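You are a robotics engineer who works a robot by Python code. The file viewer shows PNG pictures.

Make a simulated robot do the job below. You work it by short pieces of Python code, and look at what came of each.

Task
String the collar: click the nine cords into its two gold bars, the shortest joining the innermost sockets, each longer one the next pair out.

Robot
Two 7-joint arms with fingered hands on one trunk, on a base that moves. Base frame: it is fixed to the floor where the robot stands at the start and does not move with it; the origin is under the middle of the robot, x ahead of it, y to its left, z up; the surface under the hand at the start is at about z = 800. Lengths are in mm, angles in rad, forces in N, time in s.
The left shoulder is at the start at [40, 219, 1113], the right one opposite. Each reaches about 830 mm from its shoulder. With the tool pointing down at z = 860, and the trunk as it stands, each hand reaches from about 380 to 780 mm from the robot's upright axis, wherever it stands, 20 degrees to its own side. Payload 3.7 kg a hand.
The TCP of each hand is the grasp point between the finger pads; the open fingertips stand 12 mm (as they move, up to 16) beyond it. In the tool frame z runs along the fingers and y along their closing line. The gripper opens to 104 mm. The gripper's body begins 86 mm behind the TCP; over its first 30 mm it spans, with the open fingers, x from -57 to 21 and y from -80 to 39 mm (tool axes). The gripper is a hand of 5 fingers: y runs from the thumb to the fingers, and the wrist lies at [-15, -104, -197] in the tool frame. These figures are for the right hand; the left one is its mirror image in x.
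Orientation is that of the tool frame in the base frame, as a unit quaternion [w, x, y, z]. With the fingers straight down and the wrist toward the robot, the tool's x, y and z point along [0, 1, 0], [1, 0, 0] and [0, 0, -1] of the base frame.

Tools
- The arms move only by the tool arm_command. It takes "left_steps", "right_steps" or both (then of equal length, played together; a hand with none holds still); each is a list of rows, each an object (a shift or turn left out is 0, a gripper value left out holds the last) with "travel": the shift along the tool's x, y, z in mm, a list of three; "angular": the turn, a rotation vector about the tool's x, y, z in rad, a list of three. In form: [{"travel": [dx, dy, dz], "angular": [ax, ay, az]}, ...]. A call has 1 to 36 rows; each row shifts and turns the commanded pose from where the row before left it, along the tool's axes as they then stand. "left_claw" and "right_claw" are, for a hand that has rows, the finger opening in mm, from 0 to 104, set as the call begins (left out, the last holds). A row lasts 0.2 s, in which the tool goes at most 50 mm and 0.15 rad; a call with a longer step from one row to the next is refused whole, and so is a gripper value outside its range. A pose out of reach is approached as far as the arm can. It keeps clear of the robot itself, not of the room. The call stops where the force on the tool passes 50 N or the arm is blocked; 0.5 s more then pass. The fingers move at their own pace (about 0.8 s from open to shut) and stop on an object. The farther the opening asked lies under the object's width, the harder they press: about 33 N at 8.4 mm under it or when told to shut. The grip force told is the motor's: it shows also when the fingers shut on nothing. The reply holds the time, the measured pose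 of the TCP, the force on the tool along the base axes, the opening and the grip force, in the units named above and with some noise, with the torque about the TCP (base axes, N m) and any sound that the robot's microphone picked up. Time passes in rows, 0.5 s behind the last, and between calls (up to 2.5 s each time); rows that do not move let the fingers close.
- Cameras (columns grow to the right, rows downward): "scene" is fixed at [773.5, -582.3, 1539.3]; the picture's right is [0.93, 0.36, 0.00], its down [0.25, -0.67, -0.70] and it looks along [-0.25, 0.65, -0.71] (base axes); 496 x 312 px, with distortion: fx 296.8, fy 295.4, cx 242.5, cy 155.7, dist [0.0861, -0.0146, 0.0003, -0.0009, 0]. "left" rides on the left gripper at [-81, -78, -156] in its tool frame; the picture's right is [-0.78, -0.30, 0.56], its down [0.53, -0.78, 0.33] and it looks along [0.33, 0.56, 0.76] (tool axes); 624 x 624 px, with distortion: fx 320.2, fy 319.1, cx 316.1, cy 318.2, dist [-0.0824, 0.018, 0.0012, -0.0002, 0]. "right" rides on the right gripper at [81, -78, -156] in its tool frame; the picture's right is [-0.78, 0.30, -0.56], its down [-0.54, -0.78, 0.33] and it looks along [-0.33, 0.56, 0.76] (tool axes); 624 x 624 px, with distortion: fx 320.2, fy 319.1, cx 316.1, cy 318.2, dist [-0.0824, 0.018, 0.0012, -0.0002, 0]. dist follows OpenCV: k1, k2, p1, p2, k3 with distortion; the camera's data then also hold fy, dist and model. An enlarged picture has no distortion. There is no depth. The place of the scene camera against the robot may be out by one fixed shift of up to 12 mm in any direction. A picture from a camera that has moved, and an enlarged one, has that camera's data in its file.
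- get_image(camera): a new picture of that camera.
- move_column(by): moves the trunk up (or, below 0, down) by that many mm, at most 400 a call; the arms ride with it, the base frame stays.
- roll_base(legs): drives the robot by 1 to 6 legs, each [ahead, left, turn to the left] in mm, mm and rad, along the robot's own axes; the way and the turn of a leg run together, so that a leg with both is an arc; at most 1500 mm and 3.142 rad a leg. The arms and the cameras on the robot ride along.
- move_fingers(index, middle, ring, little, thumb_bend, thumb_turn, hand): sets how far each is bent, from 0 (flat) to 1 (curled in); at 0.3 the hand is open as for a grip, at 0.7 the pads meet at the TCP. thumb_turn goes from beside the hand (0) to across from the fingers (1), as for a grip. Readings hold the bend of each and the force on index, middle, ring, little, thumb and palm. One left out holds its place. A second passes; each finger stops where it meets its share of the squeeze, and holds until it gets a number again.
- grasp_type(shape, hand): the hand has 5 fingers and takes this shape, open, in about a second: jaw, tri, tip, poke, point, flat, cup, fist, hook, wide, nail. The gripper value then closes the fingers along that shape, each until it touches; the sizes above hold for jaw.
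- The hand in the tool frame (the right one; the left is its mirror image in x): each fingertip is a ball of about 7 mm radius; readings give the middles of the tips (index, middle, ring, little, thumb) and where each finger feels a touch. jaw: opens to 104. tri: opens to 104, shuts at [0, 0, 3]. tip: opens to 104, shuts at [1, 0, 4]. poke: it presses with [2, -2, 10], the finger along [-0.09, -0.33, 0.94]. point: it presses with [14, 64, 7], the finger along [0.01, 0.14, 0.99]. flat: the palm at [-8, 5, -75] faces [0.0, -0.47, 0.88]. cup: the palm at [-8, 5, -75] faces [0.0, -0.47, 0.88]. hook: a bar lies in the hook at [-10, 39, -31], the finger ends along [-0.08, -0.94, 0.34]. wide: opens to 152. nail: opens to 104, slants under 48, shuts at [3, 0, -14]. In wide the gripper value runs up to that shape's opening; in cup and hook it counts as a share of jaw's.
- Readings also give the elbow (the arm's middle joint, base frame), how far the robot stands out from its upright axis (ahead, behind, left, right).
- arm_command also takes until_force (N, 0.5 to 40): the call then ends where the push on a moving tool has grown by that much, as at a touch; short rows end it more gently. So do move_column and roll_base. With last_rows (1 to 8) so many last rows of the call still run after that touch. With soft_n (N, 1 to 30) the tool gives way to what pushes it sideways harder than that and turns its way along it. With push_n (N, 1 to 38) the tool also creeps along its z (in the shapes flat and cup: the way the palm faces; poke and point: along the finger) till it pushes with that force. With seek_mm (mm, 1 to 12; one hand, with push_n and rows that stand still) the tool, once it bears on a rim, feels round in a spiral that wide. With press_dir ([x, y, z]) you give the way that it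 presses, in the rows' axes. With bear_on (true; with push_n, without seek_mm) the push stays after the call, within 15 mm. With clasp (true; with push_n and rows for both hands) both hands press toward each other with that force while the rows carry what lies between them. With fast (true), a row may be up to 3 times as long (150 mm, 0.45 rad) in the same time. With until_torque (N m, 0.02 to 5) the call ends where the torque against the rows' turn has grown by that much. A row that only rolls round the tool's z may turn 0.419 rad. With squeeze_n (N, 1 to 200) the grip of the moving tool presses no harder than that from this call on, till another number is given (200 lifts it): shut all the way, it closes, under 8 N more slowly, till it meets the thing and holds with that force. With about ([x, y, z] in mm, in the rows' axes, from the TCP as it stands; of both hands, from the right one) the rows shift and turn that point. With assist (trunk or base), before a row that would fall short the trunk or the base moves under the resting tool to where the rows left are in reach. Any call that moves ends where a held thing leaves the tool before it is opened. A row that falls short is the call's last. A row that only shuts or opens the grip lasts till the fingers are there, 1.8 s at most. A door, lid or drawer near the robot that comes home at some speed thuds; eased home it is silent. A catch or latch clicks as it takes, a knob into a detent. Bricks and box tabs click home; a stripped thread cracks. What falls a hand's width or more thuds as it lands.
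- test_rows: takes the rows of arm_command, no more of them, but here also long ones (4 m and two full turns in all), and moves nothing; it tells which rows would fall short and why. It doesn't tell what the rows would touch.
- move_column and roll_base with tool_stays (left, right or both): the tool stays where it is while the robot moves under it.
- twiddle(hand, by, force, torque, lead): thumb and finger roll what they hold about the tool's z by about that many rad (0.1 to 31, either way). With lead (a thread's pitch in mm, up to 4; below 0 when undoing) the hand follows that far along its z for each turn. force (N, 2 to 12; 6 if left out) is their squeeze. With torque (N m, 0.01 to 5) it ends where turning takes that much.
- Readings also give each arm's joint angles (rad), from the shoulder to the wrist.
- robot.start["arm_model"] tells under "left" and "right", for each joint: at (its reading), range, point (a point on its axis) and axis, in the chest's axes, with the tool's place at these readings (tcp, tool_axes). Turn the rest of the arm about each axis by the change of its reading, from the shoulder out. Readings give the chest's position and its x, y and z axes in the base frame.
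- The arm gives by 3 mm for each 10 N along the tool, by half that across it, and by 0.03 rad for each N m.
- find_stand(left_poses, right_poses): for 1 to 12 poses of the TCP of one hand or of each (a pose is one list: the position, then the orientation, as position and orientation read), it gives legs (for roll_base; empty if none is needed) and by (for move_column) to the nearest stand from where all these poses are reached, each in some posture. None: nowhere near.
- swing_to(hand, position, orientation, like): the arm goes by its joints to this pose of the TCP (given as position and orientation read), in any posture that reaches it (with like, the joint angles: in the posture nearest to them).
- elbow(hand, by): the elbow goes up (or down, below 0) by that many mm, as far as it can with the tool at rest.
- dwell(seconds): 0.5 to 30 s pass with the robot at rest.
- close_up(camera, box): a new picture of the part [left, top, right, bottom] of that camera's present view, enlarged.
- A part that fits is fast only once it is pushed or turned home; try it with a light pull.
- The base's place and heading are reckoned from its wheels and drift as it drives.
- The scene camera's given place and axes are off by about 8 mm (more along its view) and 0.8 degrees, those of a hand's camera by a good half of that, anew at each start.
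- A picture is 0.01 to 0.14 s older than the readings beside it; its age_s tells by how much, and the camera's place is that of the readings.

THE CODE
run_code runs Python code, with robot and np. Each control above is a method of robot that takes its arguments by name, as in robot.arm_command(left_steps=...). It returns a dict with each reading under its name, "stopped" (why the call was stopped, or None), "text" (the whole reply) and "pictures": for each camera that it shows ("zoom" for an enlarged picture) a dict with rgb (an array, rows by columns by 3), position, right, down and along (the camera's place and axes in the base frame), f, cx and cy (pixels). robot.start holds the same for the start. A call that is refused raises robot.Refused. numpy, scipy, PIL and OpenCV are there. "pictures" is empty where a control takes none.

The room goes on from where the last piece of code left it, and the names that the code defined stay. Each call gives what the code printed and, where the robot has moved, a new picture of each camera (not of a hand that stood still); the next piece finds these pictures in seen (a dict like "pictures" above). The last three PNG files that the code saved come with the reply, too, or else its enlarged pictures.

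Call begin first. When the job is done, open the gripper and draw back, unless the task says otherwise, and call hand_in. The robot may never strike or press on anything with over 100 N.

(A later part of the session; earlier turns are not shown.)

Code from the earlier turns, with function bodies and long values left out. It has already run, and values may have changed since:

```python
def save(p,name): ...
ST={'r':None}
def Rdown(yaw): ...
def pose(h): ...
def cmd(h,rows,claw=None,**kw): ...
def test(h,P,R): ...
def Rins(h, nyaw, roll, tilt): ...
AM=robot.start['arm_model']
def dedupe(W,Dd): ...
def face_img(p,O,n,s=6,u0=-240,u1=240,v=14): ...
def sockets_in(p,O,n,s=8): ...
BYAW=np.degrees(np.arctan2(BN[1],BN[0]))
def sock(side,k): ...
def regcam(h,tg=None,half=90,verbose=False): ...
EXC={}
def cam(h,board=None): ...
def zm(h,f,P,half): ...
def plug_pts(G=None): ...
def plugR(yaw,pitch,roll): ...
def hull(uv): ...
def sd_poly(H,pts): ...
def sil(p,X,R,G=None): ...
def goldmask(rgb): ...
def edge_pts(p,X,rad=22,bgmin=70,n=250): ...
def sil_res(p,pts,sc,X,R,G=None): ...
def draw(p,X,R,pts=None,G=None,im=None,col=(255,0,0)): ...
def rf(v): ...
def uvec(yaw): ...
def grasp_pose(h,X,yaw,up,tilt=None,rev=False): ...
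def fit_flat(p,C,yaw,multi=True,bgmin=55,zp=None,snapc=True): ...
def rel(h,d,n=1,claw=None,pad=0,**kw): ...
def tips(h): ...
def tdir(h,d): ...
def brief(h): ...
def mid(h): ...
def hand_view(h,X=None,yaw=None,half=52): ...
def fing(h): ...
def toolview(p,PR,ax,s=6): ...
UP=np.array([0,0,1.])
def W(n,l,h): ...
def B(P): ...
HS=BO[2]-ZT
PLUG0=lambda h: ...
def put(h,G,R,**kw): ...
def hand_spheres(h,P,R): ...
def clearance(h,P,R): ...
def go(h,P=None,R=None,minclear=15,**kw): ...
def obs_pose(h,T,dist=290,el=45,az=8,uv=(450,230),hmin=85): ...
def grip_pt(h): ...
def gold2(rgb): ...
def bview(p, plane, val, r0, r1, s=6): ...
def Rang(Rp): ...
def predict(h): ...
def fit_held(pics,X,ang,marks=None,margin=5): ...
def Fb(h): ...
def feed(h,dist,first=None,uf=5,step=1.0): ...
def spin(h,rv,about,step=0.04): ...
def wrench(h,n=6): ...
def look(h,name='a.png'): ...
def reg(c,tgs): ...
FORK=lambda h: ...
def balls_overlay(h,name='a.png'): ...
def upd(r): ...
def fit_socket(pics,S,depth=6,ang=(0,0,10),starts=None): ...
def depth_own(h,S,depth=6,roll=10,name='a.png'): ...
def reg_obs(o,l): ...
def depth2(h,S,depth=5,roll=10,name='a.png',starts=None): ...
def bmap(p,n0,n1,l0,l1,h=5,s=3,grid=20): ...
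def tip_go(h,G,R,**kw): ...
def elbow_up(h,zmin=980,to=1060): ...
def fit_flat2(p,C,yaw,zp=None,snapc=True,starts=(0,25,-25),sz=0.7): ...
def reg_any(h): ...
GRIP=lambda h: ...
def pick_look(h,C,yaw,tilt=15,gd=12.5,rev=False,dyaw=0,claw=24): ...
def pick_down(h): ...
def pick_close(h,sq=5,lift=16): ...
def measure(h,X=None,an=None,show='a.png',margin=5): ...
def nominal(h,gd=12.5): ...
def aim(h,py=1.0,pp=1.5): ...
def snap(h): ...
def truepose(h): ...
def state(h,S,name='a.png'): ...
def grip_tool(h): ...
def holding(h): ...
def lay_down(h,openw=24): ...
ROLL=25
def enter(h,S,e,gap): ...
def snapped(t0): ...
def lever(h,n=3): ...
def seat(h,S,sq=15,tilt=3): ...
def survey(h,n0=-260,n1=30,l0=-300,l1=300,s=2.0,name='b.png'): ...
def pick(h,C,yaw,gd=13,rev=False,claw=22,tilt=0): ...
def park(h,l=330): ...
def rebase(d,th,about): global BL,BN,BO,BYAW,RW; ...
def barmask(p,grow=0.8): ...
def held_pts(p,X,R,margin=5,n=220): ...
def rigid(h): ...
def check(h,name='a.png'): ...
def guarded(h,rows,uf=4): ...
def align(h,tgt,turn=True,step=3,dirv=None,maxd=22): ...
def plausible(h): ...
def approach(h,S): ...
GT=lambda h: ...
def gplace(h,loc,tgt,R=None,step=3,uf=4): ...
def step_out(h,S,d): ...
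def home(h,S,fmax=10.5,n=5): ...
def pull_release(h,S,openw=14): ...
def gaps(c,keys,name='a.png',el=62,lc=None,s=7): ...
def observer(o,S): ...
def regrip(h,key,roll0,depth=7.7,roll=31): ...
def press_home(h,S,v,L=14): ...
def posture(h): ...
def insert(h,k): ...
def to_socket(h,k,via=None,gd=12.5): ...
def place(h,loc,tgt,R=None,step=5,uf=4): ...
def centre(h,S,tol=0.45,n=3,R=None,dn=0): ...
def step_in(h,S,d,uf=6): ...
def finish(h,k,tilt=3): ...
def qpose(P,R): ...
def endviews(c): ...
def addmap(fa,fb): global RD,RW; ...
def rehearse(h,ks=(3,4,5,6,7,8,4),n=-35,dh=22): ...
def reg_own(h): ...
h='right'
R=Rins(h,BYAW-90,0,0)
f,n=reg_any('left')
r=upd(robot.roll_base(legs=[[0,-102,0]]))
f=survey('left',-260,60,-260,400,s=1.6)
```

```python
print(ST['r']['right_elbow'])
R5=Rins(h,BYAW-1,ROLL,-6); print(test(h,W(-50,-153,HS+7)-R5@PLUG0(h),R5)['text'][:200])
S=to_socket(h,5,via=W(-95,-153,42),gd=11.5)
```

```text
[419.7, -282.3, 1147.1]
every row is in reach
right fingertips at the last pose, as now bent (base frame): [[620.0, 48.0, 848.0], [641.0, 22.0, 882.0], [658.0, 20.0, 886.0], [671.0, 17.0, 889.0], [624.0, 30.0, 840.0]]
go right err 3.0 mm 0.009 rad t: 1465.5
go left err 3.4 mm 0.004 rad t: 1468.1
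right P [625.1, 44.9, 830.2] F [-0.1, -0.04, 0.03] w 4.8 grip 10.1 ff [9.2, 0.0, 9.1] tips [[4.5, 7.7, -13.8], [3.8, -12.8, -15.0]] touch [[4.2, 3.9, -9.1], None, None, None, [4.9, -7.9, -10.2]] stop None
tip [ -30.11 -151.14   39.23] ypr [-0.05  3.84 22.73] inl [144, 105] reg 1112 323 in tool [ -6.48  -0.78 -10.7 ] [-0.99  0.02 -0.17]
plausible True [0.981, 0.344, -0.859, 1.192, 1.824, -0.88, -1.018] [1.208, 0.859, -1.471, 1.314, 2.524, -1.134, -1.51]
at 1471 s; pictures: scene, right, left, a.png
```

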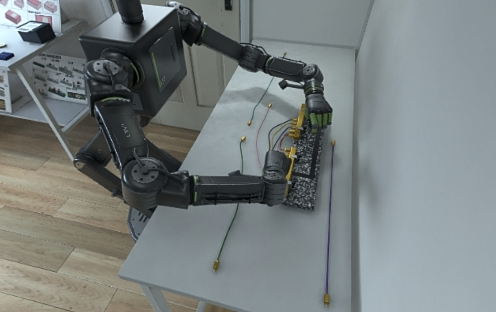

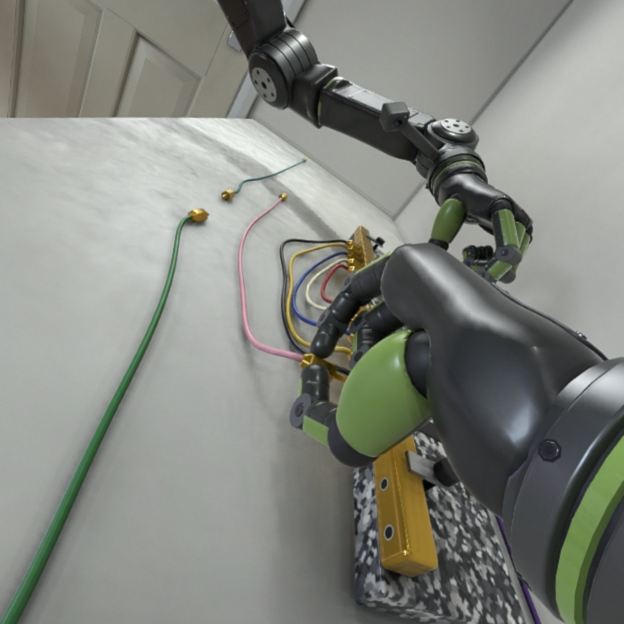

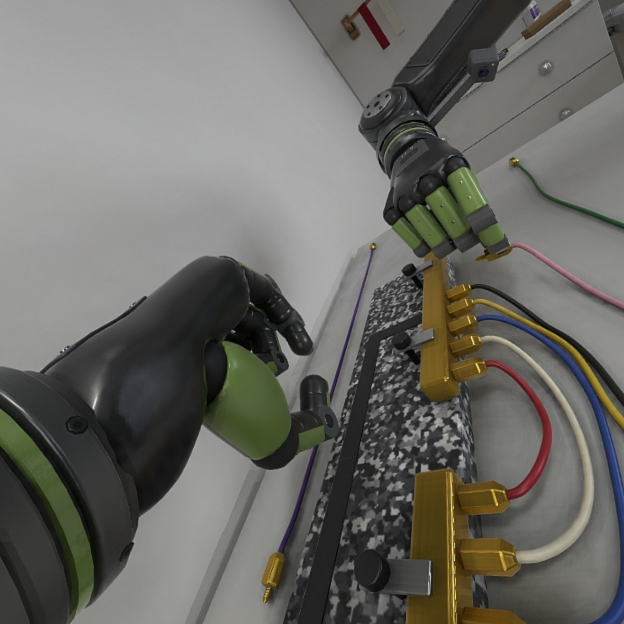

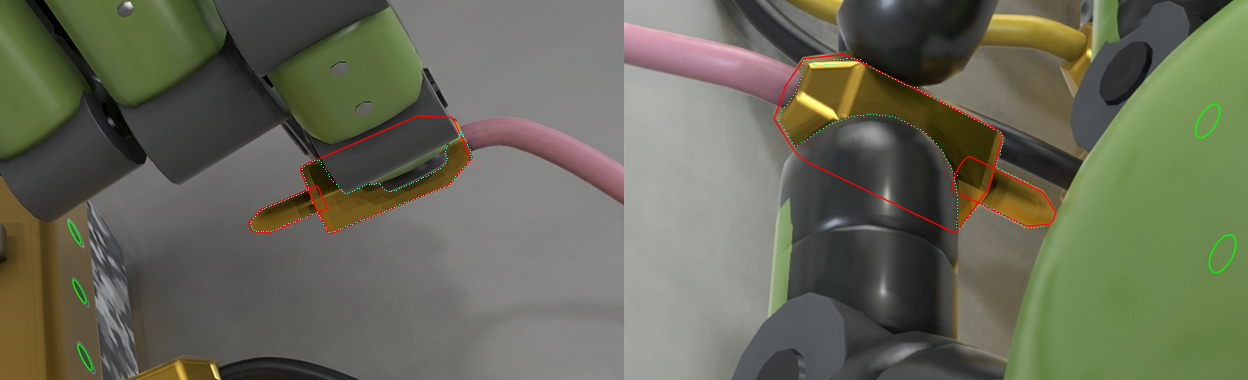

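```python
print(AM['right']['range'],ST['r']['right_elbow'])
insert(h,5)
```

```text
[[-1.15192, 2.96706], [-0.40143, 2.56563], [-2.56563, 2.56563], [0.03491, 2.51327], [-2.86234, 2.86234], [-2.00713, 2.00713], [-3.00197, 3.00197]] [427.6, -264.7, 1037.1]
rigid tip [ -16.42 -151.68   32.21] ypr [-0.02  2.17 22.52] agree [138, 132]
tip [-4.8  -0.24 -0.7 ] F [-0.14  0.08  0.14]
feed 8.297754483658547 TCP [ -13.09 -146.58   21.4 ] F [-2.84 -0.22 -0.39] tips [[3.9, 8.1, -14.3], [3.2, -12.6, -15.3]] ff [8.0, 0.0, 0.0, 9.1] None []
if no slip: tip [2.03 0.56 0.6 ] ypr [-0.49  2.1  22.59] 283
 step [-17.2    0.85  -0.02] F [-5.76  1.83  0.39] ff 16.9 15.4 
grip pt [-15.95  -0.5   -0.6 ] F [-2.42  0.9  -4.17]
 step [-15.94  -0.51  -0.6 ] F [-4.17  0.71 -4.6 ] ff 17.7 18.2 
 step [-15.89  -0.46  -0.49] F [-7.93  0.63 -3.63] ff 17.6 17.9 
 step [-15.09   0.14  -0.28] F [-6.19  1.41 -3.94] ff 17.3 18.5 
   >> heard: snap
 step [-12.65  -0.21   0.29] F [-5.65  0.68 -3.98] ff 16.8 18.3 
SNAP lever [ 0.67 -8.56 -2.28]
 step [-11.39  -0.09   0.27] F [-7.27 -0.02 -3.79] ff 16.8 18.3 
 step [-10.62  -0.01   0.25] F [-8.76 -0.12 -3.42] ff 16.9 18.5 
 step [-10.51   0.03   0.23] F [-10.68  -1.06  -3.07] ff 16.9 18.9 
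unload [-1.2] open [-0.04  0.02 -0.12] [0.0, 0.0, 0.0, 0.0, 0.1, 0.1]
at 1502 s; pictures: scene, right, a.png
```

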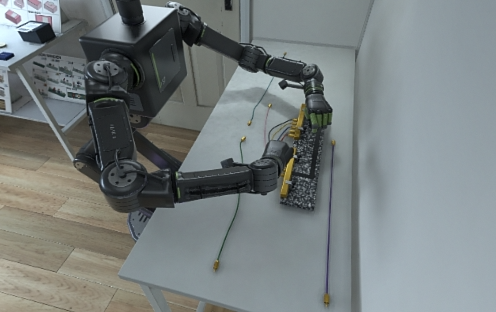

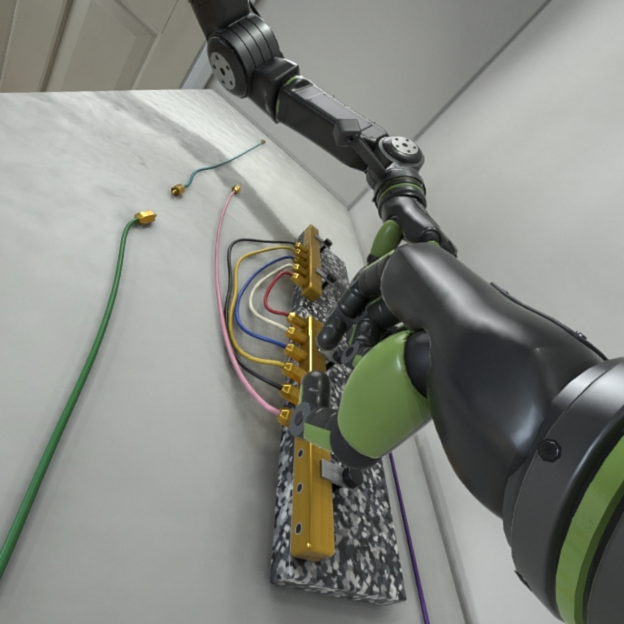

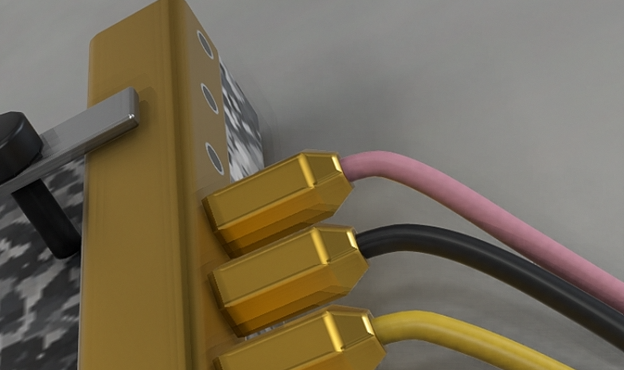

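```python
park('right')
h='left'
P0,R=pose(h); go(h,P0+UP*80,None,fix=0)
go('left',W(-70,250,190),Rdown(BYAW-40),fix=0); elbow_up(h)
f=survey('left',-260,60,-260,400,s=1.6,name='a.png')
pick(h,W(-124,236,5),BYAW+90,gd=12,claw=22); brief(h)
```

```text
go left err 3.7 mm 0.005 rad t: 1510.4
plug [-124.07  238.32    5.19] yaw 86.0 score 0.74 reg 722 [-2.33 -1.88  0.76]
low: plug [-123.87  238.32    5.21] 86.9 score 0.58 reg 425 err along 0.0 across -0.1 z -4.7
left P [514.1, 414.8, 792.3] F [0.22, 0.21, 3.21] w 8.5 grip 5.2 ff [5.8, 0.0, 4.7] tips [[-4.4, 9.7, -13.7], [-2.5, -13.5, -15.8]] touch [[-4.2, 7.8, -10.5], None, None, None, [-2.2, -7.2, -12.7]] stop None
left P [514.9, 415.5, 807.3] F [-0.09, -0.13, 0.05] w 6.1 grip 4.9 ff [3.6, 0.0, 3.6] tips [[-4.1, 9.0, -13.0], [-3.1, -12.2, -15.0]] touch [[-1.6, 3.9, -9.0], None, None, None, [-3.3, -6.9, -9.6]] stop None
left P [514.9, 415.9, 806.9] F [0.07, -0.01, 0.22] w 5.4 grip 9.5 ff [8.3, 0.0, 8.6] tips [[-4.1, 9.0, -13.0], [-3.1, -12.2, -15.0]] touch [[-0.8, 4.3, -9.0], None, None, None, [0.0, -6.3, -8.9]] stop None
at 1525 s; pictures: scene, right, left, a.png, b.png
```

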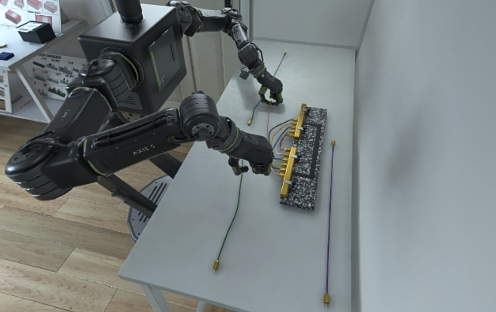

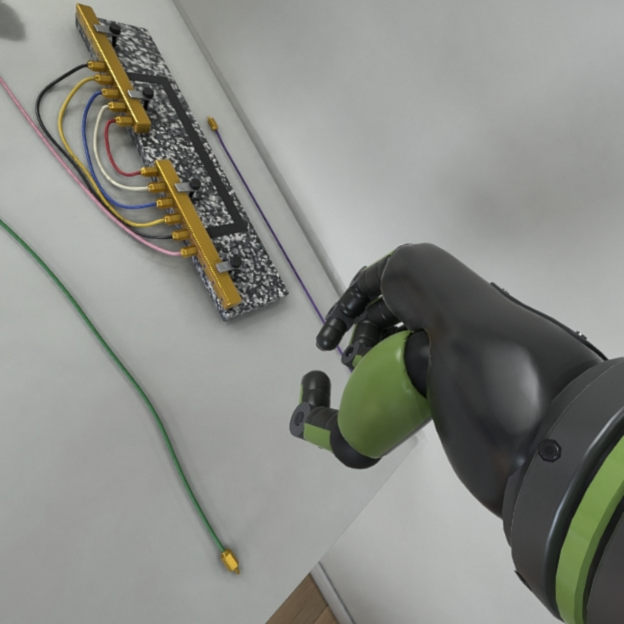

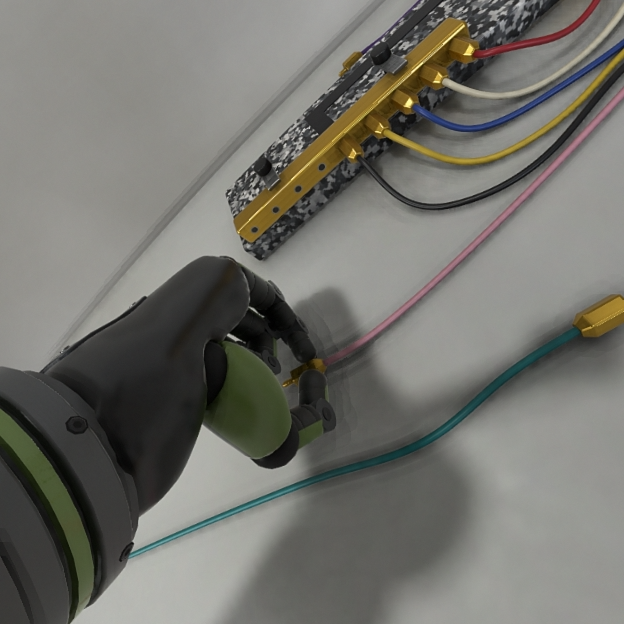

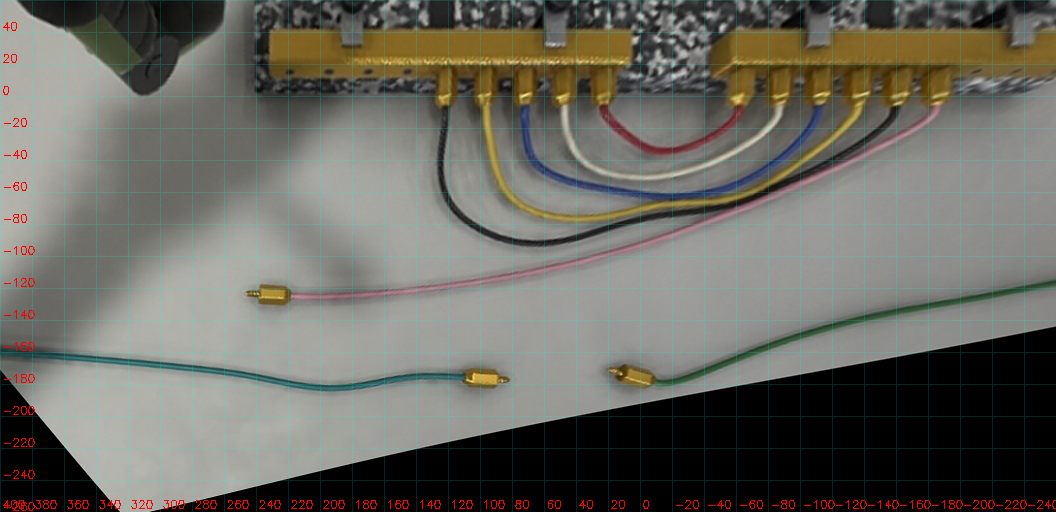

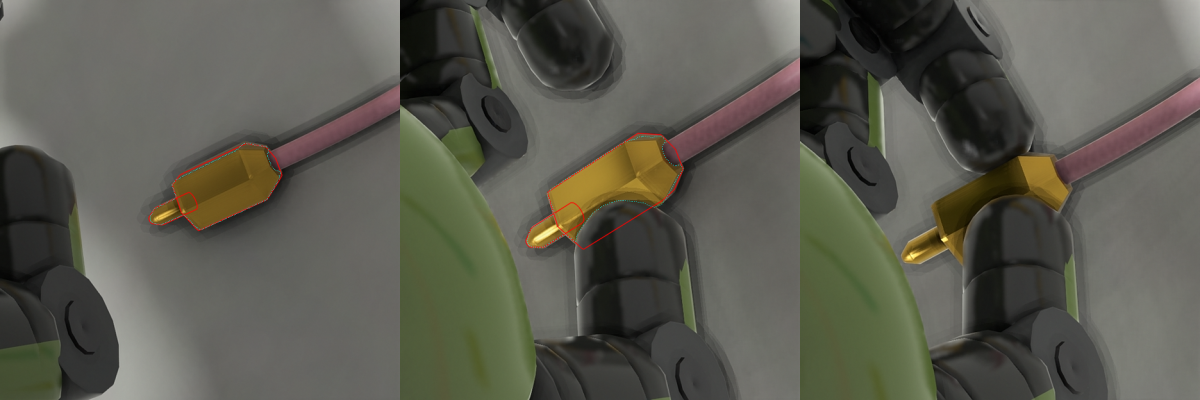

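```python
put(h,W(-170,195,32),Rins(h,BYAW+95,0,0),step=10,astep=0.08,fix=0)
put(h,W(-195,160,35),Rins(h,BYAW+90,0,0),step=10,astep=0.08,fix=0); brief(h)
put(h,W(-160,150,35),Rins(h,BYAW+55,0,0),step=10,astep=0.08,fix=0)
S=to_socket(h,5,via=W(-105,153,42),gd=11.5)
```

```text
>> left hand out of reach, approached as far as the arm can: row 3 (row 3: joint 4 at its end (1 is at the shoulder); short by 7.0 mm and 0.017 rad)
go left err 23.3 mm 0.050 rad t: 1527.6
left P [462.2, 358.7, 825.0] F [0.5, 0.0, 0.3] w 5.4 grip 9.8 ff [8.4, 0.0, 8.7] tips [[-4.1, 9.0, -13.0], [-3.1, -12.2, -15.0]] touch [[-0.9, 4.2, -8.9], None, None, None, [-1.2, -6.6, -8.1]] stop None
   >> left hand out of reach, approached as far as the arm can: row 3 (row 3: joint 4 at its end (1 is at the shoulder); short by 7.0 mm and 0.017 rad)
left P [596.9, 338.2, 832.6] F [-0.17, -0.27, -0.01] w 5.5 grip 9.9 ff [8.6, 0.1, 8.3] tips [[-4.7, 9.1, -13.5], [-4.5, -12.9, -14.3]] touch [[-3.4, 2.9, -9.8], None, None, None, [-3.1, -7.4, -10.9]] stop None
tip [-28.6  151.33  39.05] ypr [  1.38   0.45 -23.19] inl [131, 116] reg 900 237 in tool [  7.27  -0.08 -10.64] [ 0.99 -0.03 -0.13]
plausible True [0.986, 0.74, -1.073, 1.285, 2.229, -1.262, -1.353] [1.119, 0.501, -1.155, 1.229, 2.154, -0.728, -1.121]
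at 1541 s; pictures: scene, right, left, a.png
```

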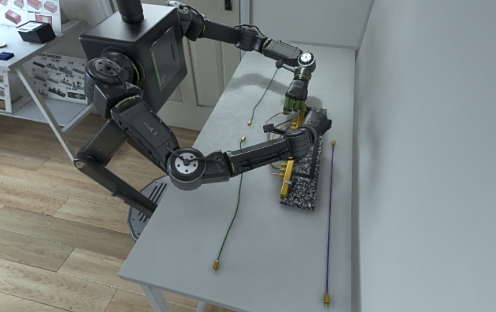

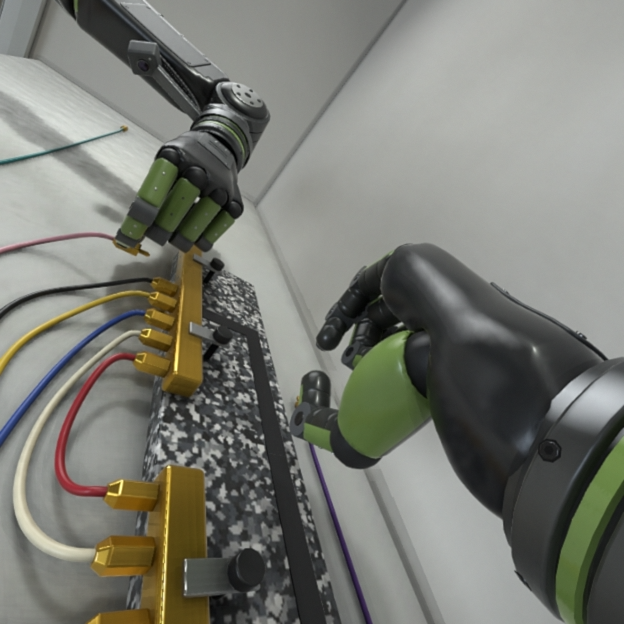

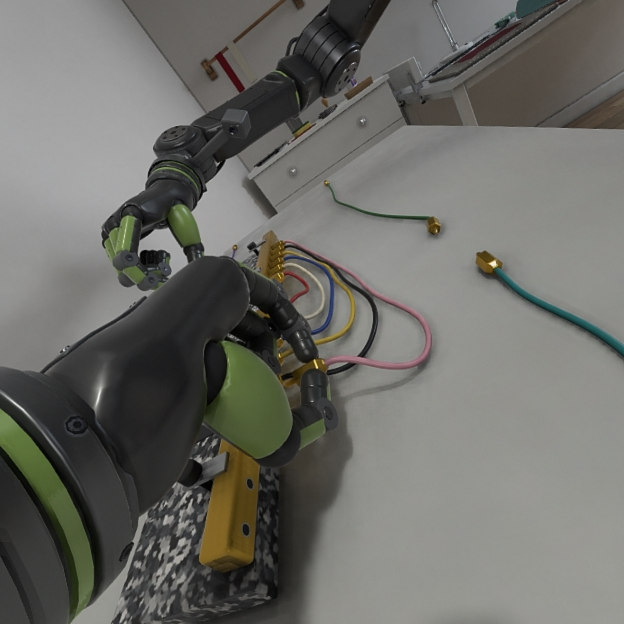

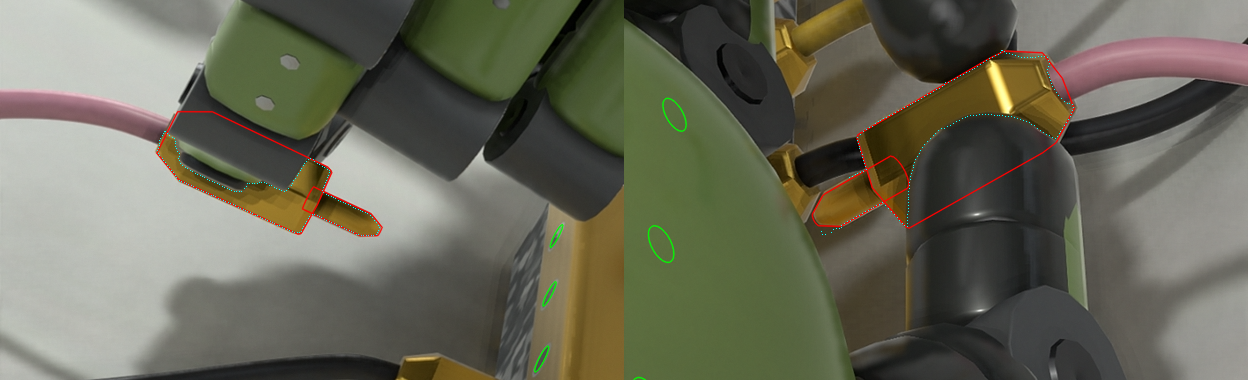

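```python
insert(h,5)
```

```text
rigid tip [-15.18 152.43  31.49] ypr [  0.49   1.87 -22.94] agree [149, 119]
tip [-4.5   0.23  0.74] F [-0.26  0.22  0.15]
feed 7.997997170914865 TCP [-14.08 149.46  19.3 ] F [-2.91  0.84 -0.1 ] tips [[-3.8, 8.2, -13.6], [-4.5, -12.9, -14.3]] ff [9.7, 0.0, 0.0, 10.3] None []
if no slip: tip [ 2.57 -0.78 -0.62] ypr [  0.48   1.82 -22.92] 208
 step [-17.39  -1.62  -1.37] F [-4.61 -2.32 -1.03] ff 17.1 14.7 
 step [-16.36  -0.97  -0.8 ] F [-6.68 -2.27 -0.87] ff 17.3 15.7 
grip pt [-15.85  -0.1   -0.57] F [-1.91 -3.3  -3.14]
 step [-15.85  -0.1   -0.56] F [-4.86 -3.15 -3.  ] ff 18.7 16.8 
 step [-15.74   0.08  -0.27] F [-6.81 -3.05 -2.38] ff 18.1 16.4 
 step [-14.88  -0.29   0.33] F [-6.04 -2.79 -2.31] ff 18.0 16.1 
   >> heard: snap
 step [-12.13   0.02   0.11] F [-5.89 -3.15 -2.04] ff 18.0 16.1 
SNAP lever [-0.87 -1.9   4.79]
 step [-11.2    0.11   0.09] F [-7.08 -3.2  -2.39] ff 17.9 15.8 
 step [-10.44   0.01   0.02] F [-8.2  -2.76 -2.31] ff 18.2 16.0 
 step [-10.38  -0.01   0.03] F [-10.65  -3.07  -1.78] ff 18.5 16.1 
unload [-2.4  0.1] open [ 0.08 -0.73 -0.43] [0.1, 0.1, 0.0, 0.1, 0.1, 0.1]
at 1574 s; pictures: scene, left, a.png
```

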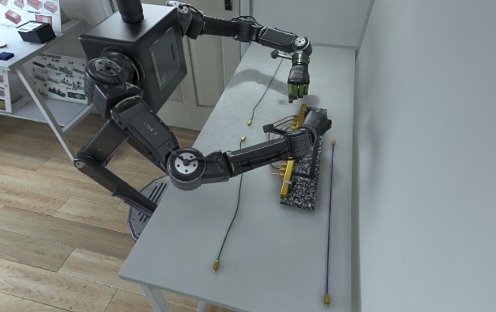

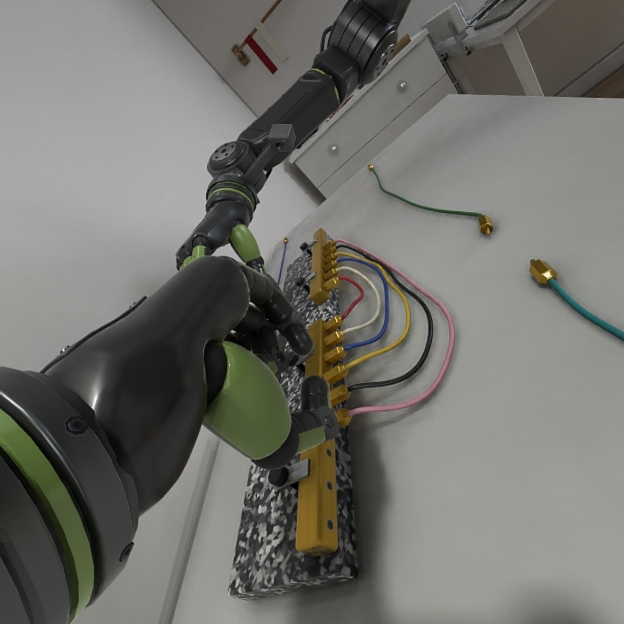

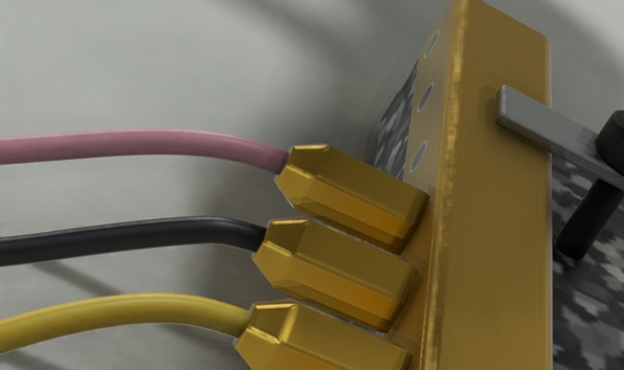

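```python
park('right'); park('left')
gaps('right',[(-1,4),(-1,5)],'c.png'); park('right',l=380)
gaps('left',[(1,4),(1,5)],'a.png'); park('left')
r=upd(robot.roll_base(legs=[[-70,0,0]])); print(r['stopped'],r['robot x, y, heading'])
h='left'; R=Rins(h,BYAW+75,0,0)
for G in (W(-174,12,75),W(-174,12,5)):
    print(B(G),test(h,G-R@PLUG0(h),R)['text'][:300].split('\nleft fingertips')[0])
```

```text
go right err 3.3 mm 0.009 rad t: 1578.3
{(-1, 4): -19.7, (-1, 5): -19.6} cam n 1.3538013775369087
go left err 3.7 mm 0.009 rad t: 1593.0
{(1, 4): -19.9, (1, 5): -19.4} cam n -5.606176520786637
go left err 3.5 mm 0.003 rad t: 1596.4
None [59.9, 144.7, 0.11]
[-174.   12.   75.] every row is in reach
[-174.   12.    5.] every row is in reach
at 1598 s; pictures: scene, right, left, c.png, a.png
```

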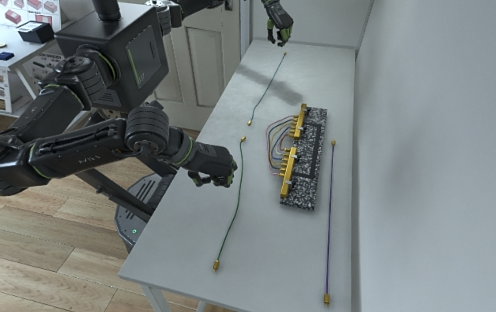

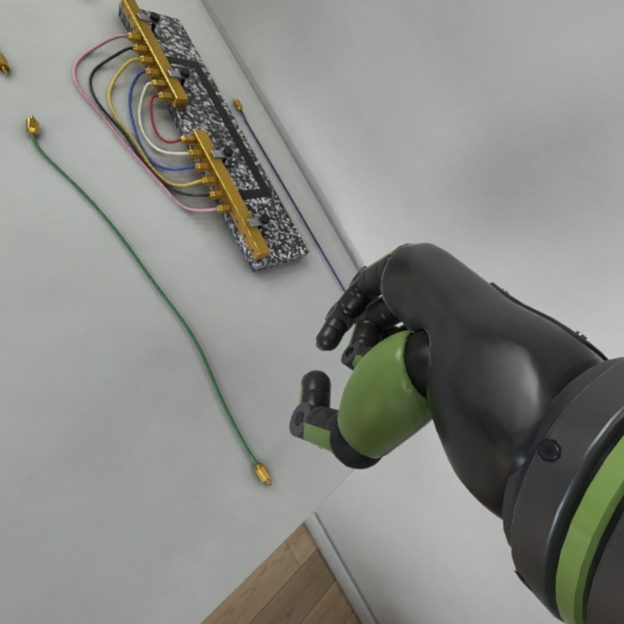

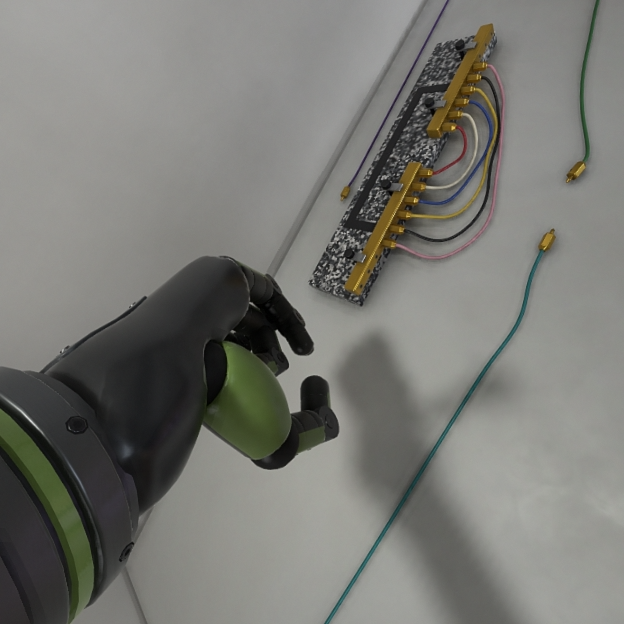

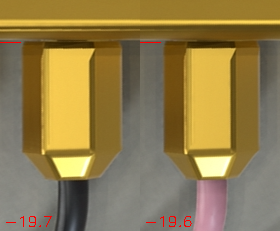

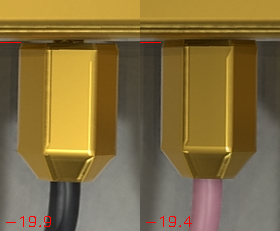

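```python
pick(h,W(-174,12,5),BYAW+75,gd=12,claw=22); brief(h)
```

```text
go left err 3.1 mm 0.005 rad t: 1600.8
plug [-173.06   12.24    5.08] yaw 74.2 score 0.72 reg 1081 [-1.38  0.72  2.77]
low: plug [-172.97   12.11    5.21] 75.0 score 0.58 reg 877 err along -0.7 across -0.1 z -5.3
left P [484.2, 181.1, 793.3] F [0.82, -0.02, 3.02] w 7.9 grip 4.4 ff [6.3, 0.0, 4.3] tips [[-3.4, 10.2, -14.0], [-3.3, -13.3, -14.9]] touch [[-5.7, 6.9, -11.6], None, None, None, [-2.4, -7.4, -11.5]] stop None
left P [483.8, 181.8, 808.1] F [0.32, 0.12, 0.28] w 5.9 grip 5.2 ff [4.1, 0.0, 4.1] tips [[-3.3, 9.3, -14.0], [-3.3, -13.3, -14.9]] touch [[-1.5, 3.5, -10.9], None, None, None, [-2.3, -6.2, -11.5]] stop None
left P [483.9, 181.8, 808.1] F [0.07, 0.04, 0.23] w 5.2 grip 10.0 ff [9.1, 0.0, 8.9] tips [[-5.2, 7.7, -12.5], [-3.6, -11.4, -15.1]] touch [[-2.6, 2.8, -9.9], None, None, None, [-4.7, -6.8, -10.9]] stop None
at 1613 s; pictures: scene, left, b.png
```

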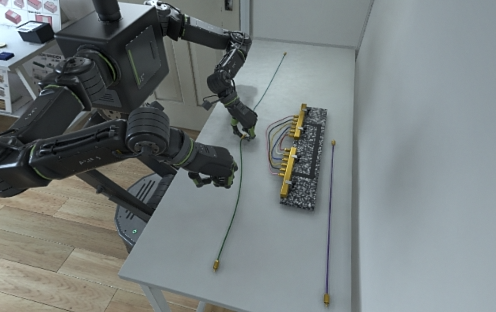

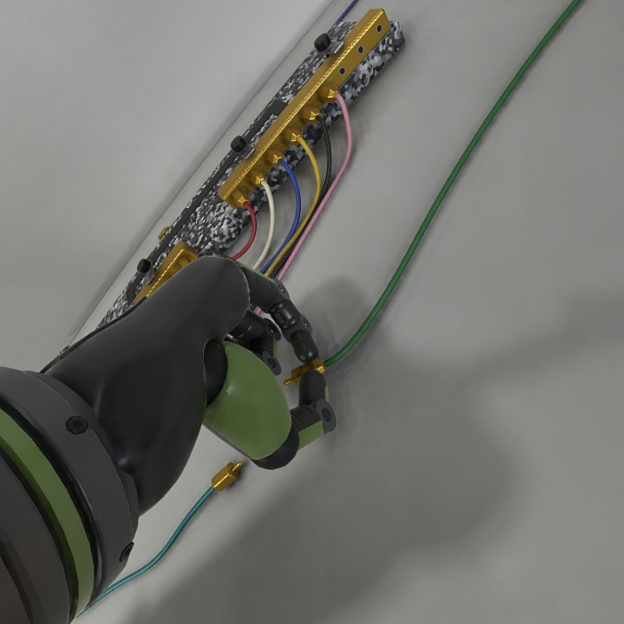

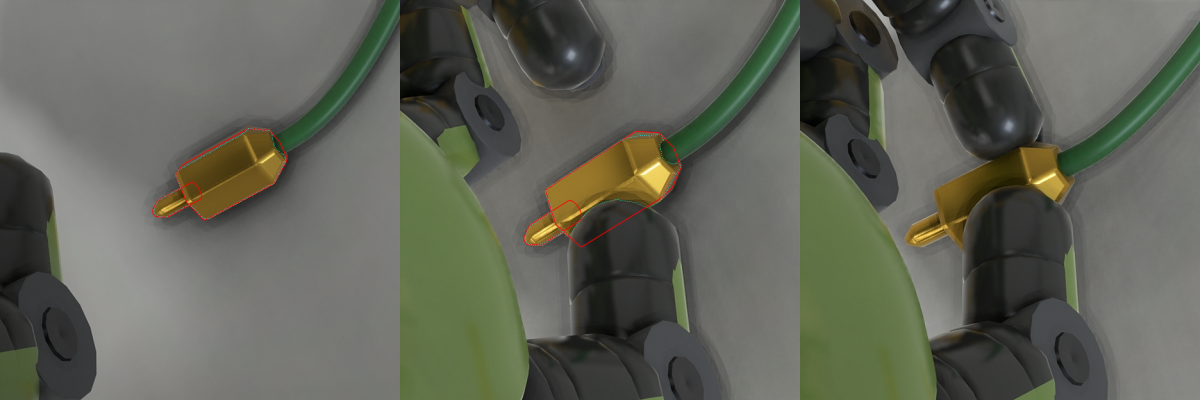

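```python
put(h,W(-160,90,42),Rins(h,BYAW+80,0,0),step=10,fix=0)
put(h,W(-155,250,42),Rins(h,BYAW+80,0,0),step=12,fix=0)
put(h,W(-165,205,42),Rins(h,BYAW+55,0,0),step=10,astep=0.08,fix=0)
r=upd(robot.roll_base(legs=[[72,0,0]])); print(r['stopped'],r['robot x, y, heading']); brief(h)
f,n=reg_any('right'); print(n,EXC['right'])
S=to_socket(h,6,via=W(-90,177,42),gd=11.5); print(EXC)
```

```text
None [128.4, 153.4, 0.111]
left P [547.5, 392.3, 835.6] F [-0.4, 0.4, 0.2] w 4.1 grip 9.6 ff [9.4, 0.0, 8.7] tips [[-3.6, 7.8, -13.4], [-3.1, -12.1, -13.4]] touch [[-2.3, 3.3, -9.1], None, None, None, [-2.9, -6.6, -10.0]] stop None
938 [ 0.   -0.   -0.   -1.88  3.34 -0.94]
left P [592.5, 360.1, 832.5] F [0.11, 0.17, 0.01] w 4.4 grip 9.9 ff [9.3, 0.1, 9.3] tips [[-3.6, 7.8, -13.4], [-2.4, -11.7, -15.0]] touch [[0.2, 3.5, -8.6], None, None, None, [-2.5, -7.0, -11.7]] stop None
tip [-29.5  171.47  39.69] ypr [  0.48   4.09 -25.14] inl [129, 91] reg 754 203 in tool [  8.48   0.22 -10.9 ] [ 0.98  0.01 -0.19]
plausible True [1.065, 0.796, -1.208, 1.267, 2.342, -1.257, -1.424] [1.093, 0.447, -1.114, 1.227, 2.065, -0.712, -1.063]
{'left': array([-0.  ,  0.  , -0.  , -0.03, -0.51,  0.41]), 'right': array([ 0.  , -0.  , -0.  , -1.8 , -2.82,  0.03])}
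at 1632 s; pictures: scene, right, left, a.png
```

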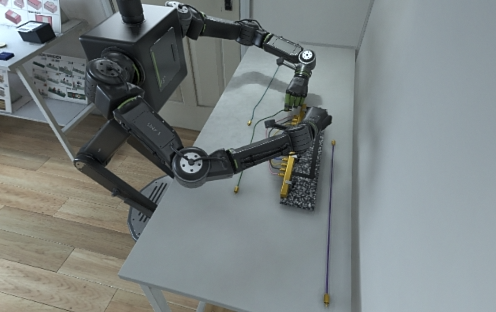

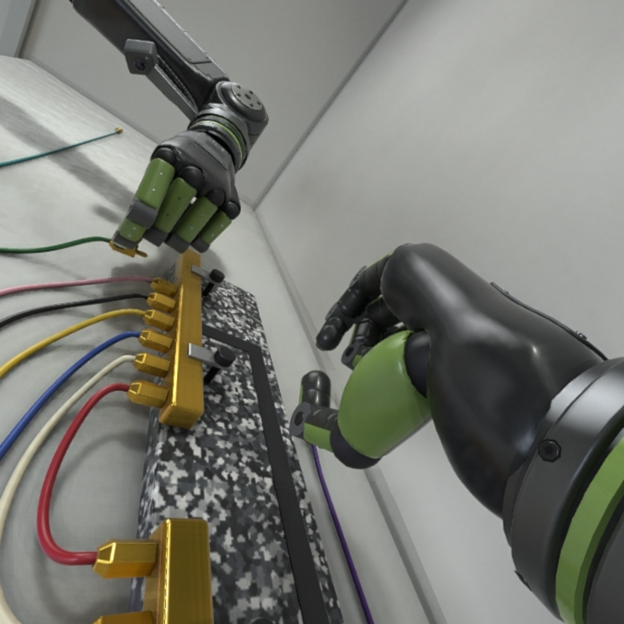

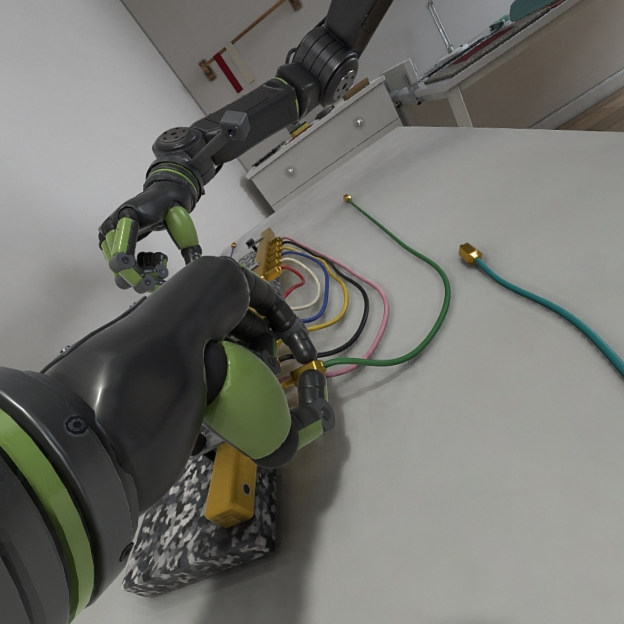

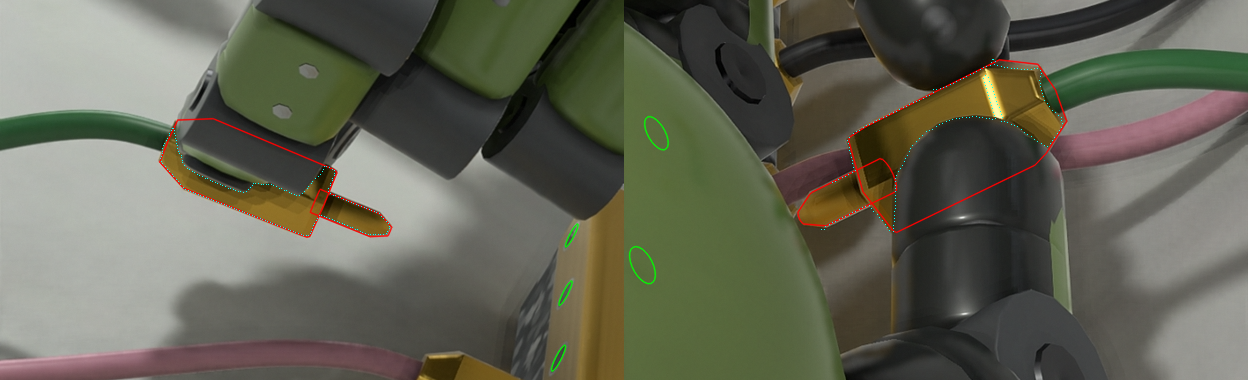

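```python
insert(h,6)
```

```text
rigid tip [-15.96 174.64  32.63] ypr [  0.43   2.24 -25.3 ] agree [145, 97]
tip [-5.52 -0.43 -0.28] F [-0.17 -0.22 -0.1 ]
feed 9.018663688769076 TCP [-15.96 174.07  22.  ] F [-1.84 -0.49 -0.59] tips [[-5.1, 7.9, -13.4], [-2.8, -11.7, -14.9]] ff [9.1, 0.0, 0.0, 8.5] None []
if no slip: tip [3.38 1.05 0.55] ypr [  0.44   1.67 -25.48] 157
 step [-18.11  -0.04   0.09] F [-4.3  -1.7   0.47] ff 17.4 14.7 
 step [-17.08  -0.85  -0.22] F [-7.89 -2.88  1.2 ] ff 18.5 17.6 
grip pt [-15.9    0.09  -1.48] F [-0.85 -2.66 -3.2 ]
 step [-15.97   0.12  -1.41] F [-2.76 -2.5  -3.56] ff 19.2 17.7 
 step [-15.89   0.12   0.02] F [-6.32 -3.23 -2.72] ff 19.2 17.3 
 step [-14.95   0.05   0.28] F [-7.35 -2.56 -2.61] ff 17.5 17.3 
 step [-13.86   0.28   0.56] F [-5.93 -1.79 -1.38] ff 17.5 16.3 
   >> heard: snap
 step [-11.87   0.28   0.58] F [-6.13 -2.06 -1.52] ff 16.8 16.3 
SNAP lever [-1.89  4.58  0.49]
 step [-10.41   0.23   0.55] F [-5.98 -1.59 -0.44] ff 16.9 16.1 
 step [-9.82  0.21  0.37] F [-7.46 -2.17 -0.32] ff 17.1 15.9 
 step [-9.38 -0.11  0.15] F [-10.9   -2.42   0.08] ff 18.8 15.9 
unload [-1.7  2. ] open [ 0.72 -0.1   0.3 ] [0.0, 0.0, 0.1, 0.0, 0.1, 0.0]
at 1668 s; pictures: scene, left, a.png
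```

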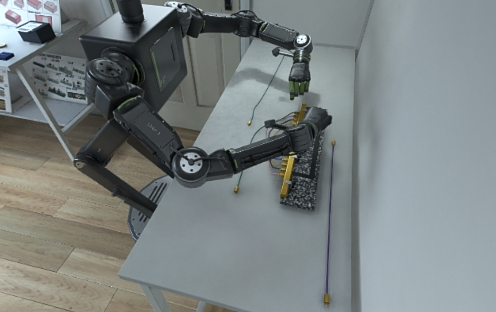

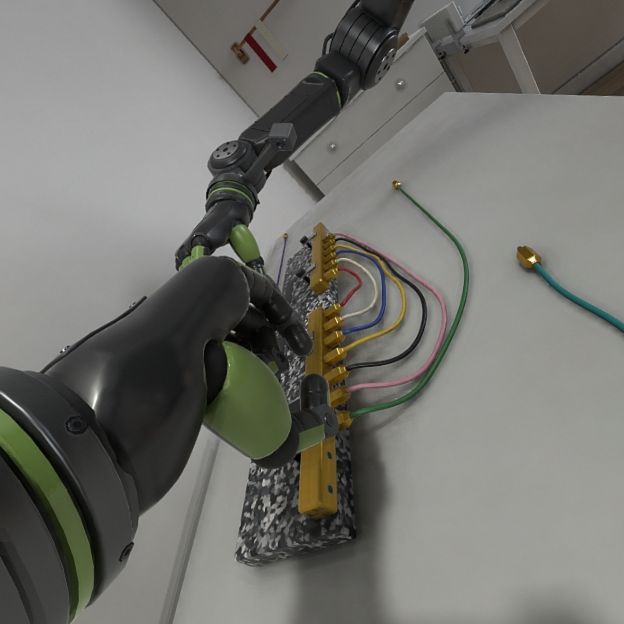

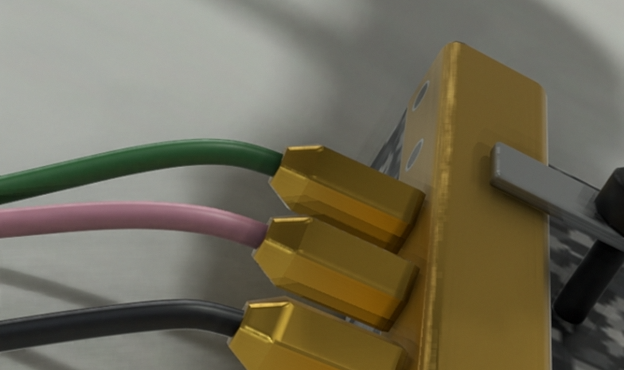

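```python
park('left')
h='right'
P0,R=pose(h); go(h,P0+UP*80,None,fix=0)
go('right',W(-60,-250,190),Rdown(BYAW+40),fix=0); elbow_up(h)
f=survey('right',-260,240,-560,260,s=1.4)
```

```text
go right err 5.2 mm 0.008 rad t: 1676.0
at 1676 s; pictures: scene, right, left, b.png
```

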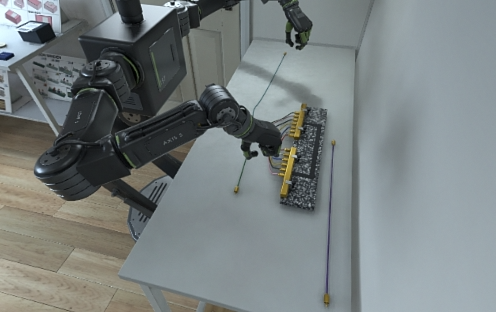

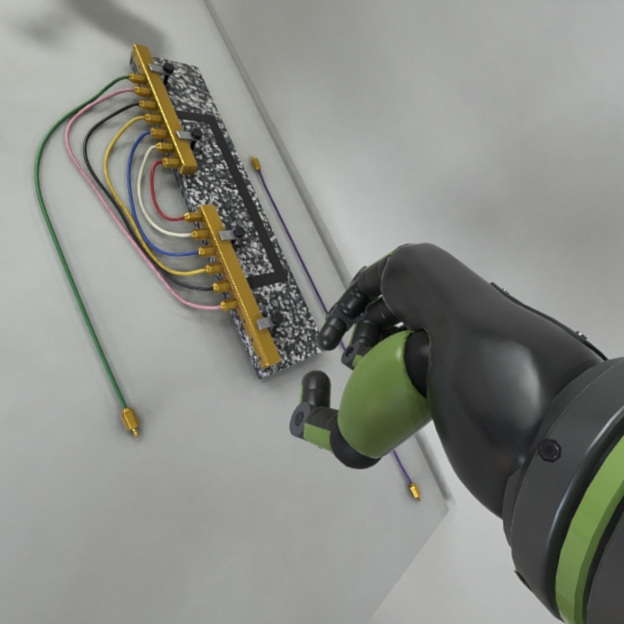

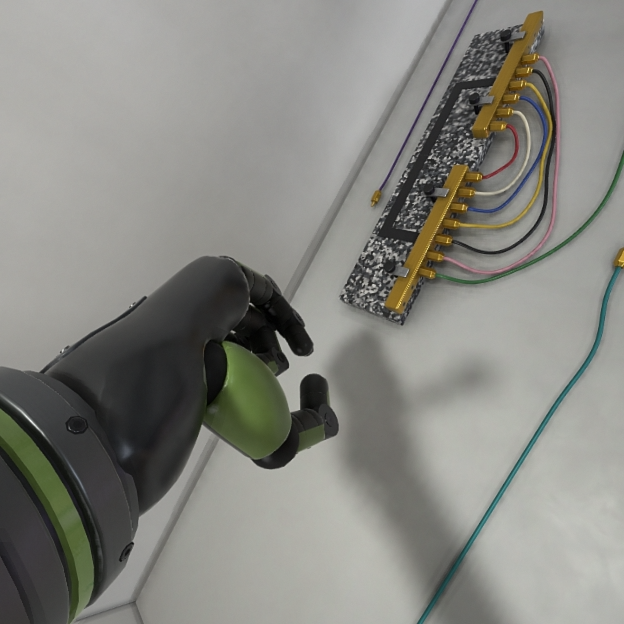

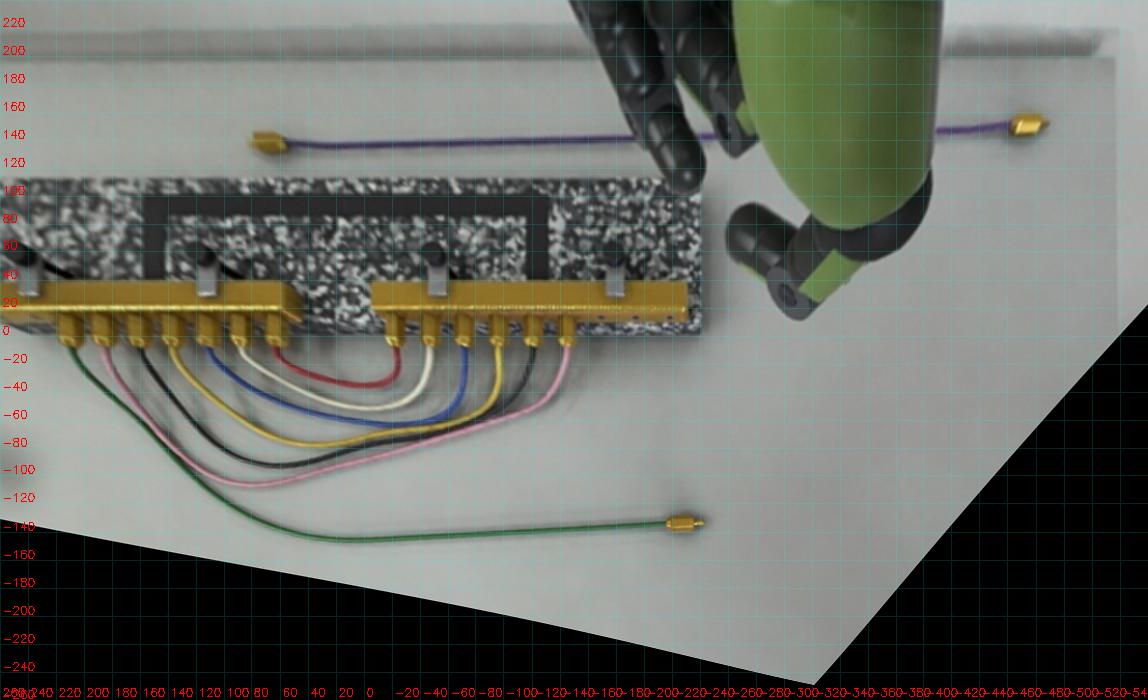

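```python
pick(h,W(-134,-227,5),BYAW-88,gd=12,claw=22); brief(h)
```

```text
go right err 3.7 mm 0.009 rad t: 1677.9
plug [-132.99 -235.89    5.02] yaw -86.7 score 0.72 reg 659 [-1.84  0.26  0.01]
low: plug [-132.9 -235.8    5.2] -87.7 score 0.50 reg 393 err along -0.3 across -0.8 z -4.4
low: plug [-132.86 -235.82    5.2 ] -87.6 score 0.51 reg 401 err along -0.3 across -0.9 z -4.4
right P [551.7, -44.0, 793.7] F [0.99, 0.02, 3.25] w 7.5 grip 5.3 ff [6.3, 0.0, 3.9] tips [[3.7, 10.3, -13.9], [1.6, -12.8, -14.1]] touch [[4.0, 7.2, -11.3], None, None, None, [1.3, -8.3, -12.0]] stop None
right P [551.0, -42.8, 807.4] F [-0.05, 0.5, 0.48] w 5.9 grip 5.2 ff [4.2, 0.0, 4.0] tips [[3.8, 9.1, -13.4], [3.2, -11.4, -15.0]] touch [[2.0, 4.2, -8.3], None, None, None, [2.1, -6.3, -10.3]] stop None
right P [551.2, -42.9, 807.3] F [0.06, -0.32, -0.09] w 5.0 grip 10.7 ff [8.4, 0.0, 8.7] tips [[3.5, 9.4, -13.0], [3.2, -11.4, -15.0]] touch [[1.7, 4.0, -8.5], None, None, None, [2.3, -7.6, -10.2]] stop None
at 1692 s; pictures: scene, right, b.png
```

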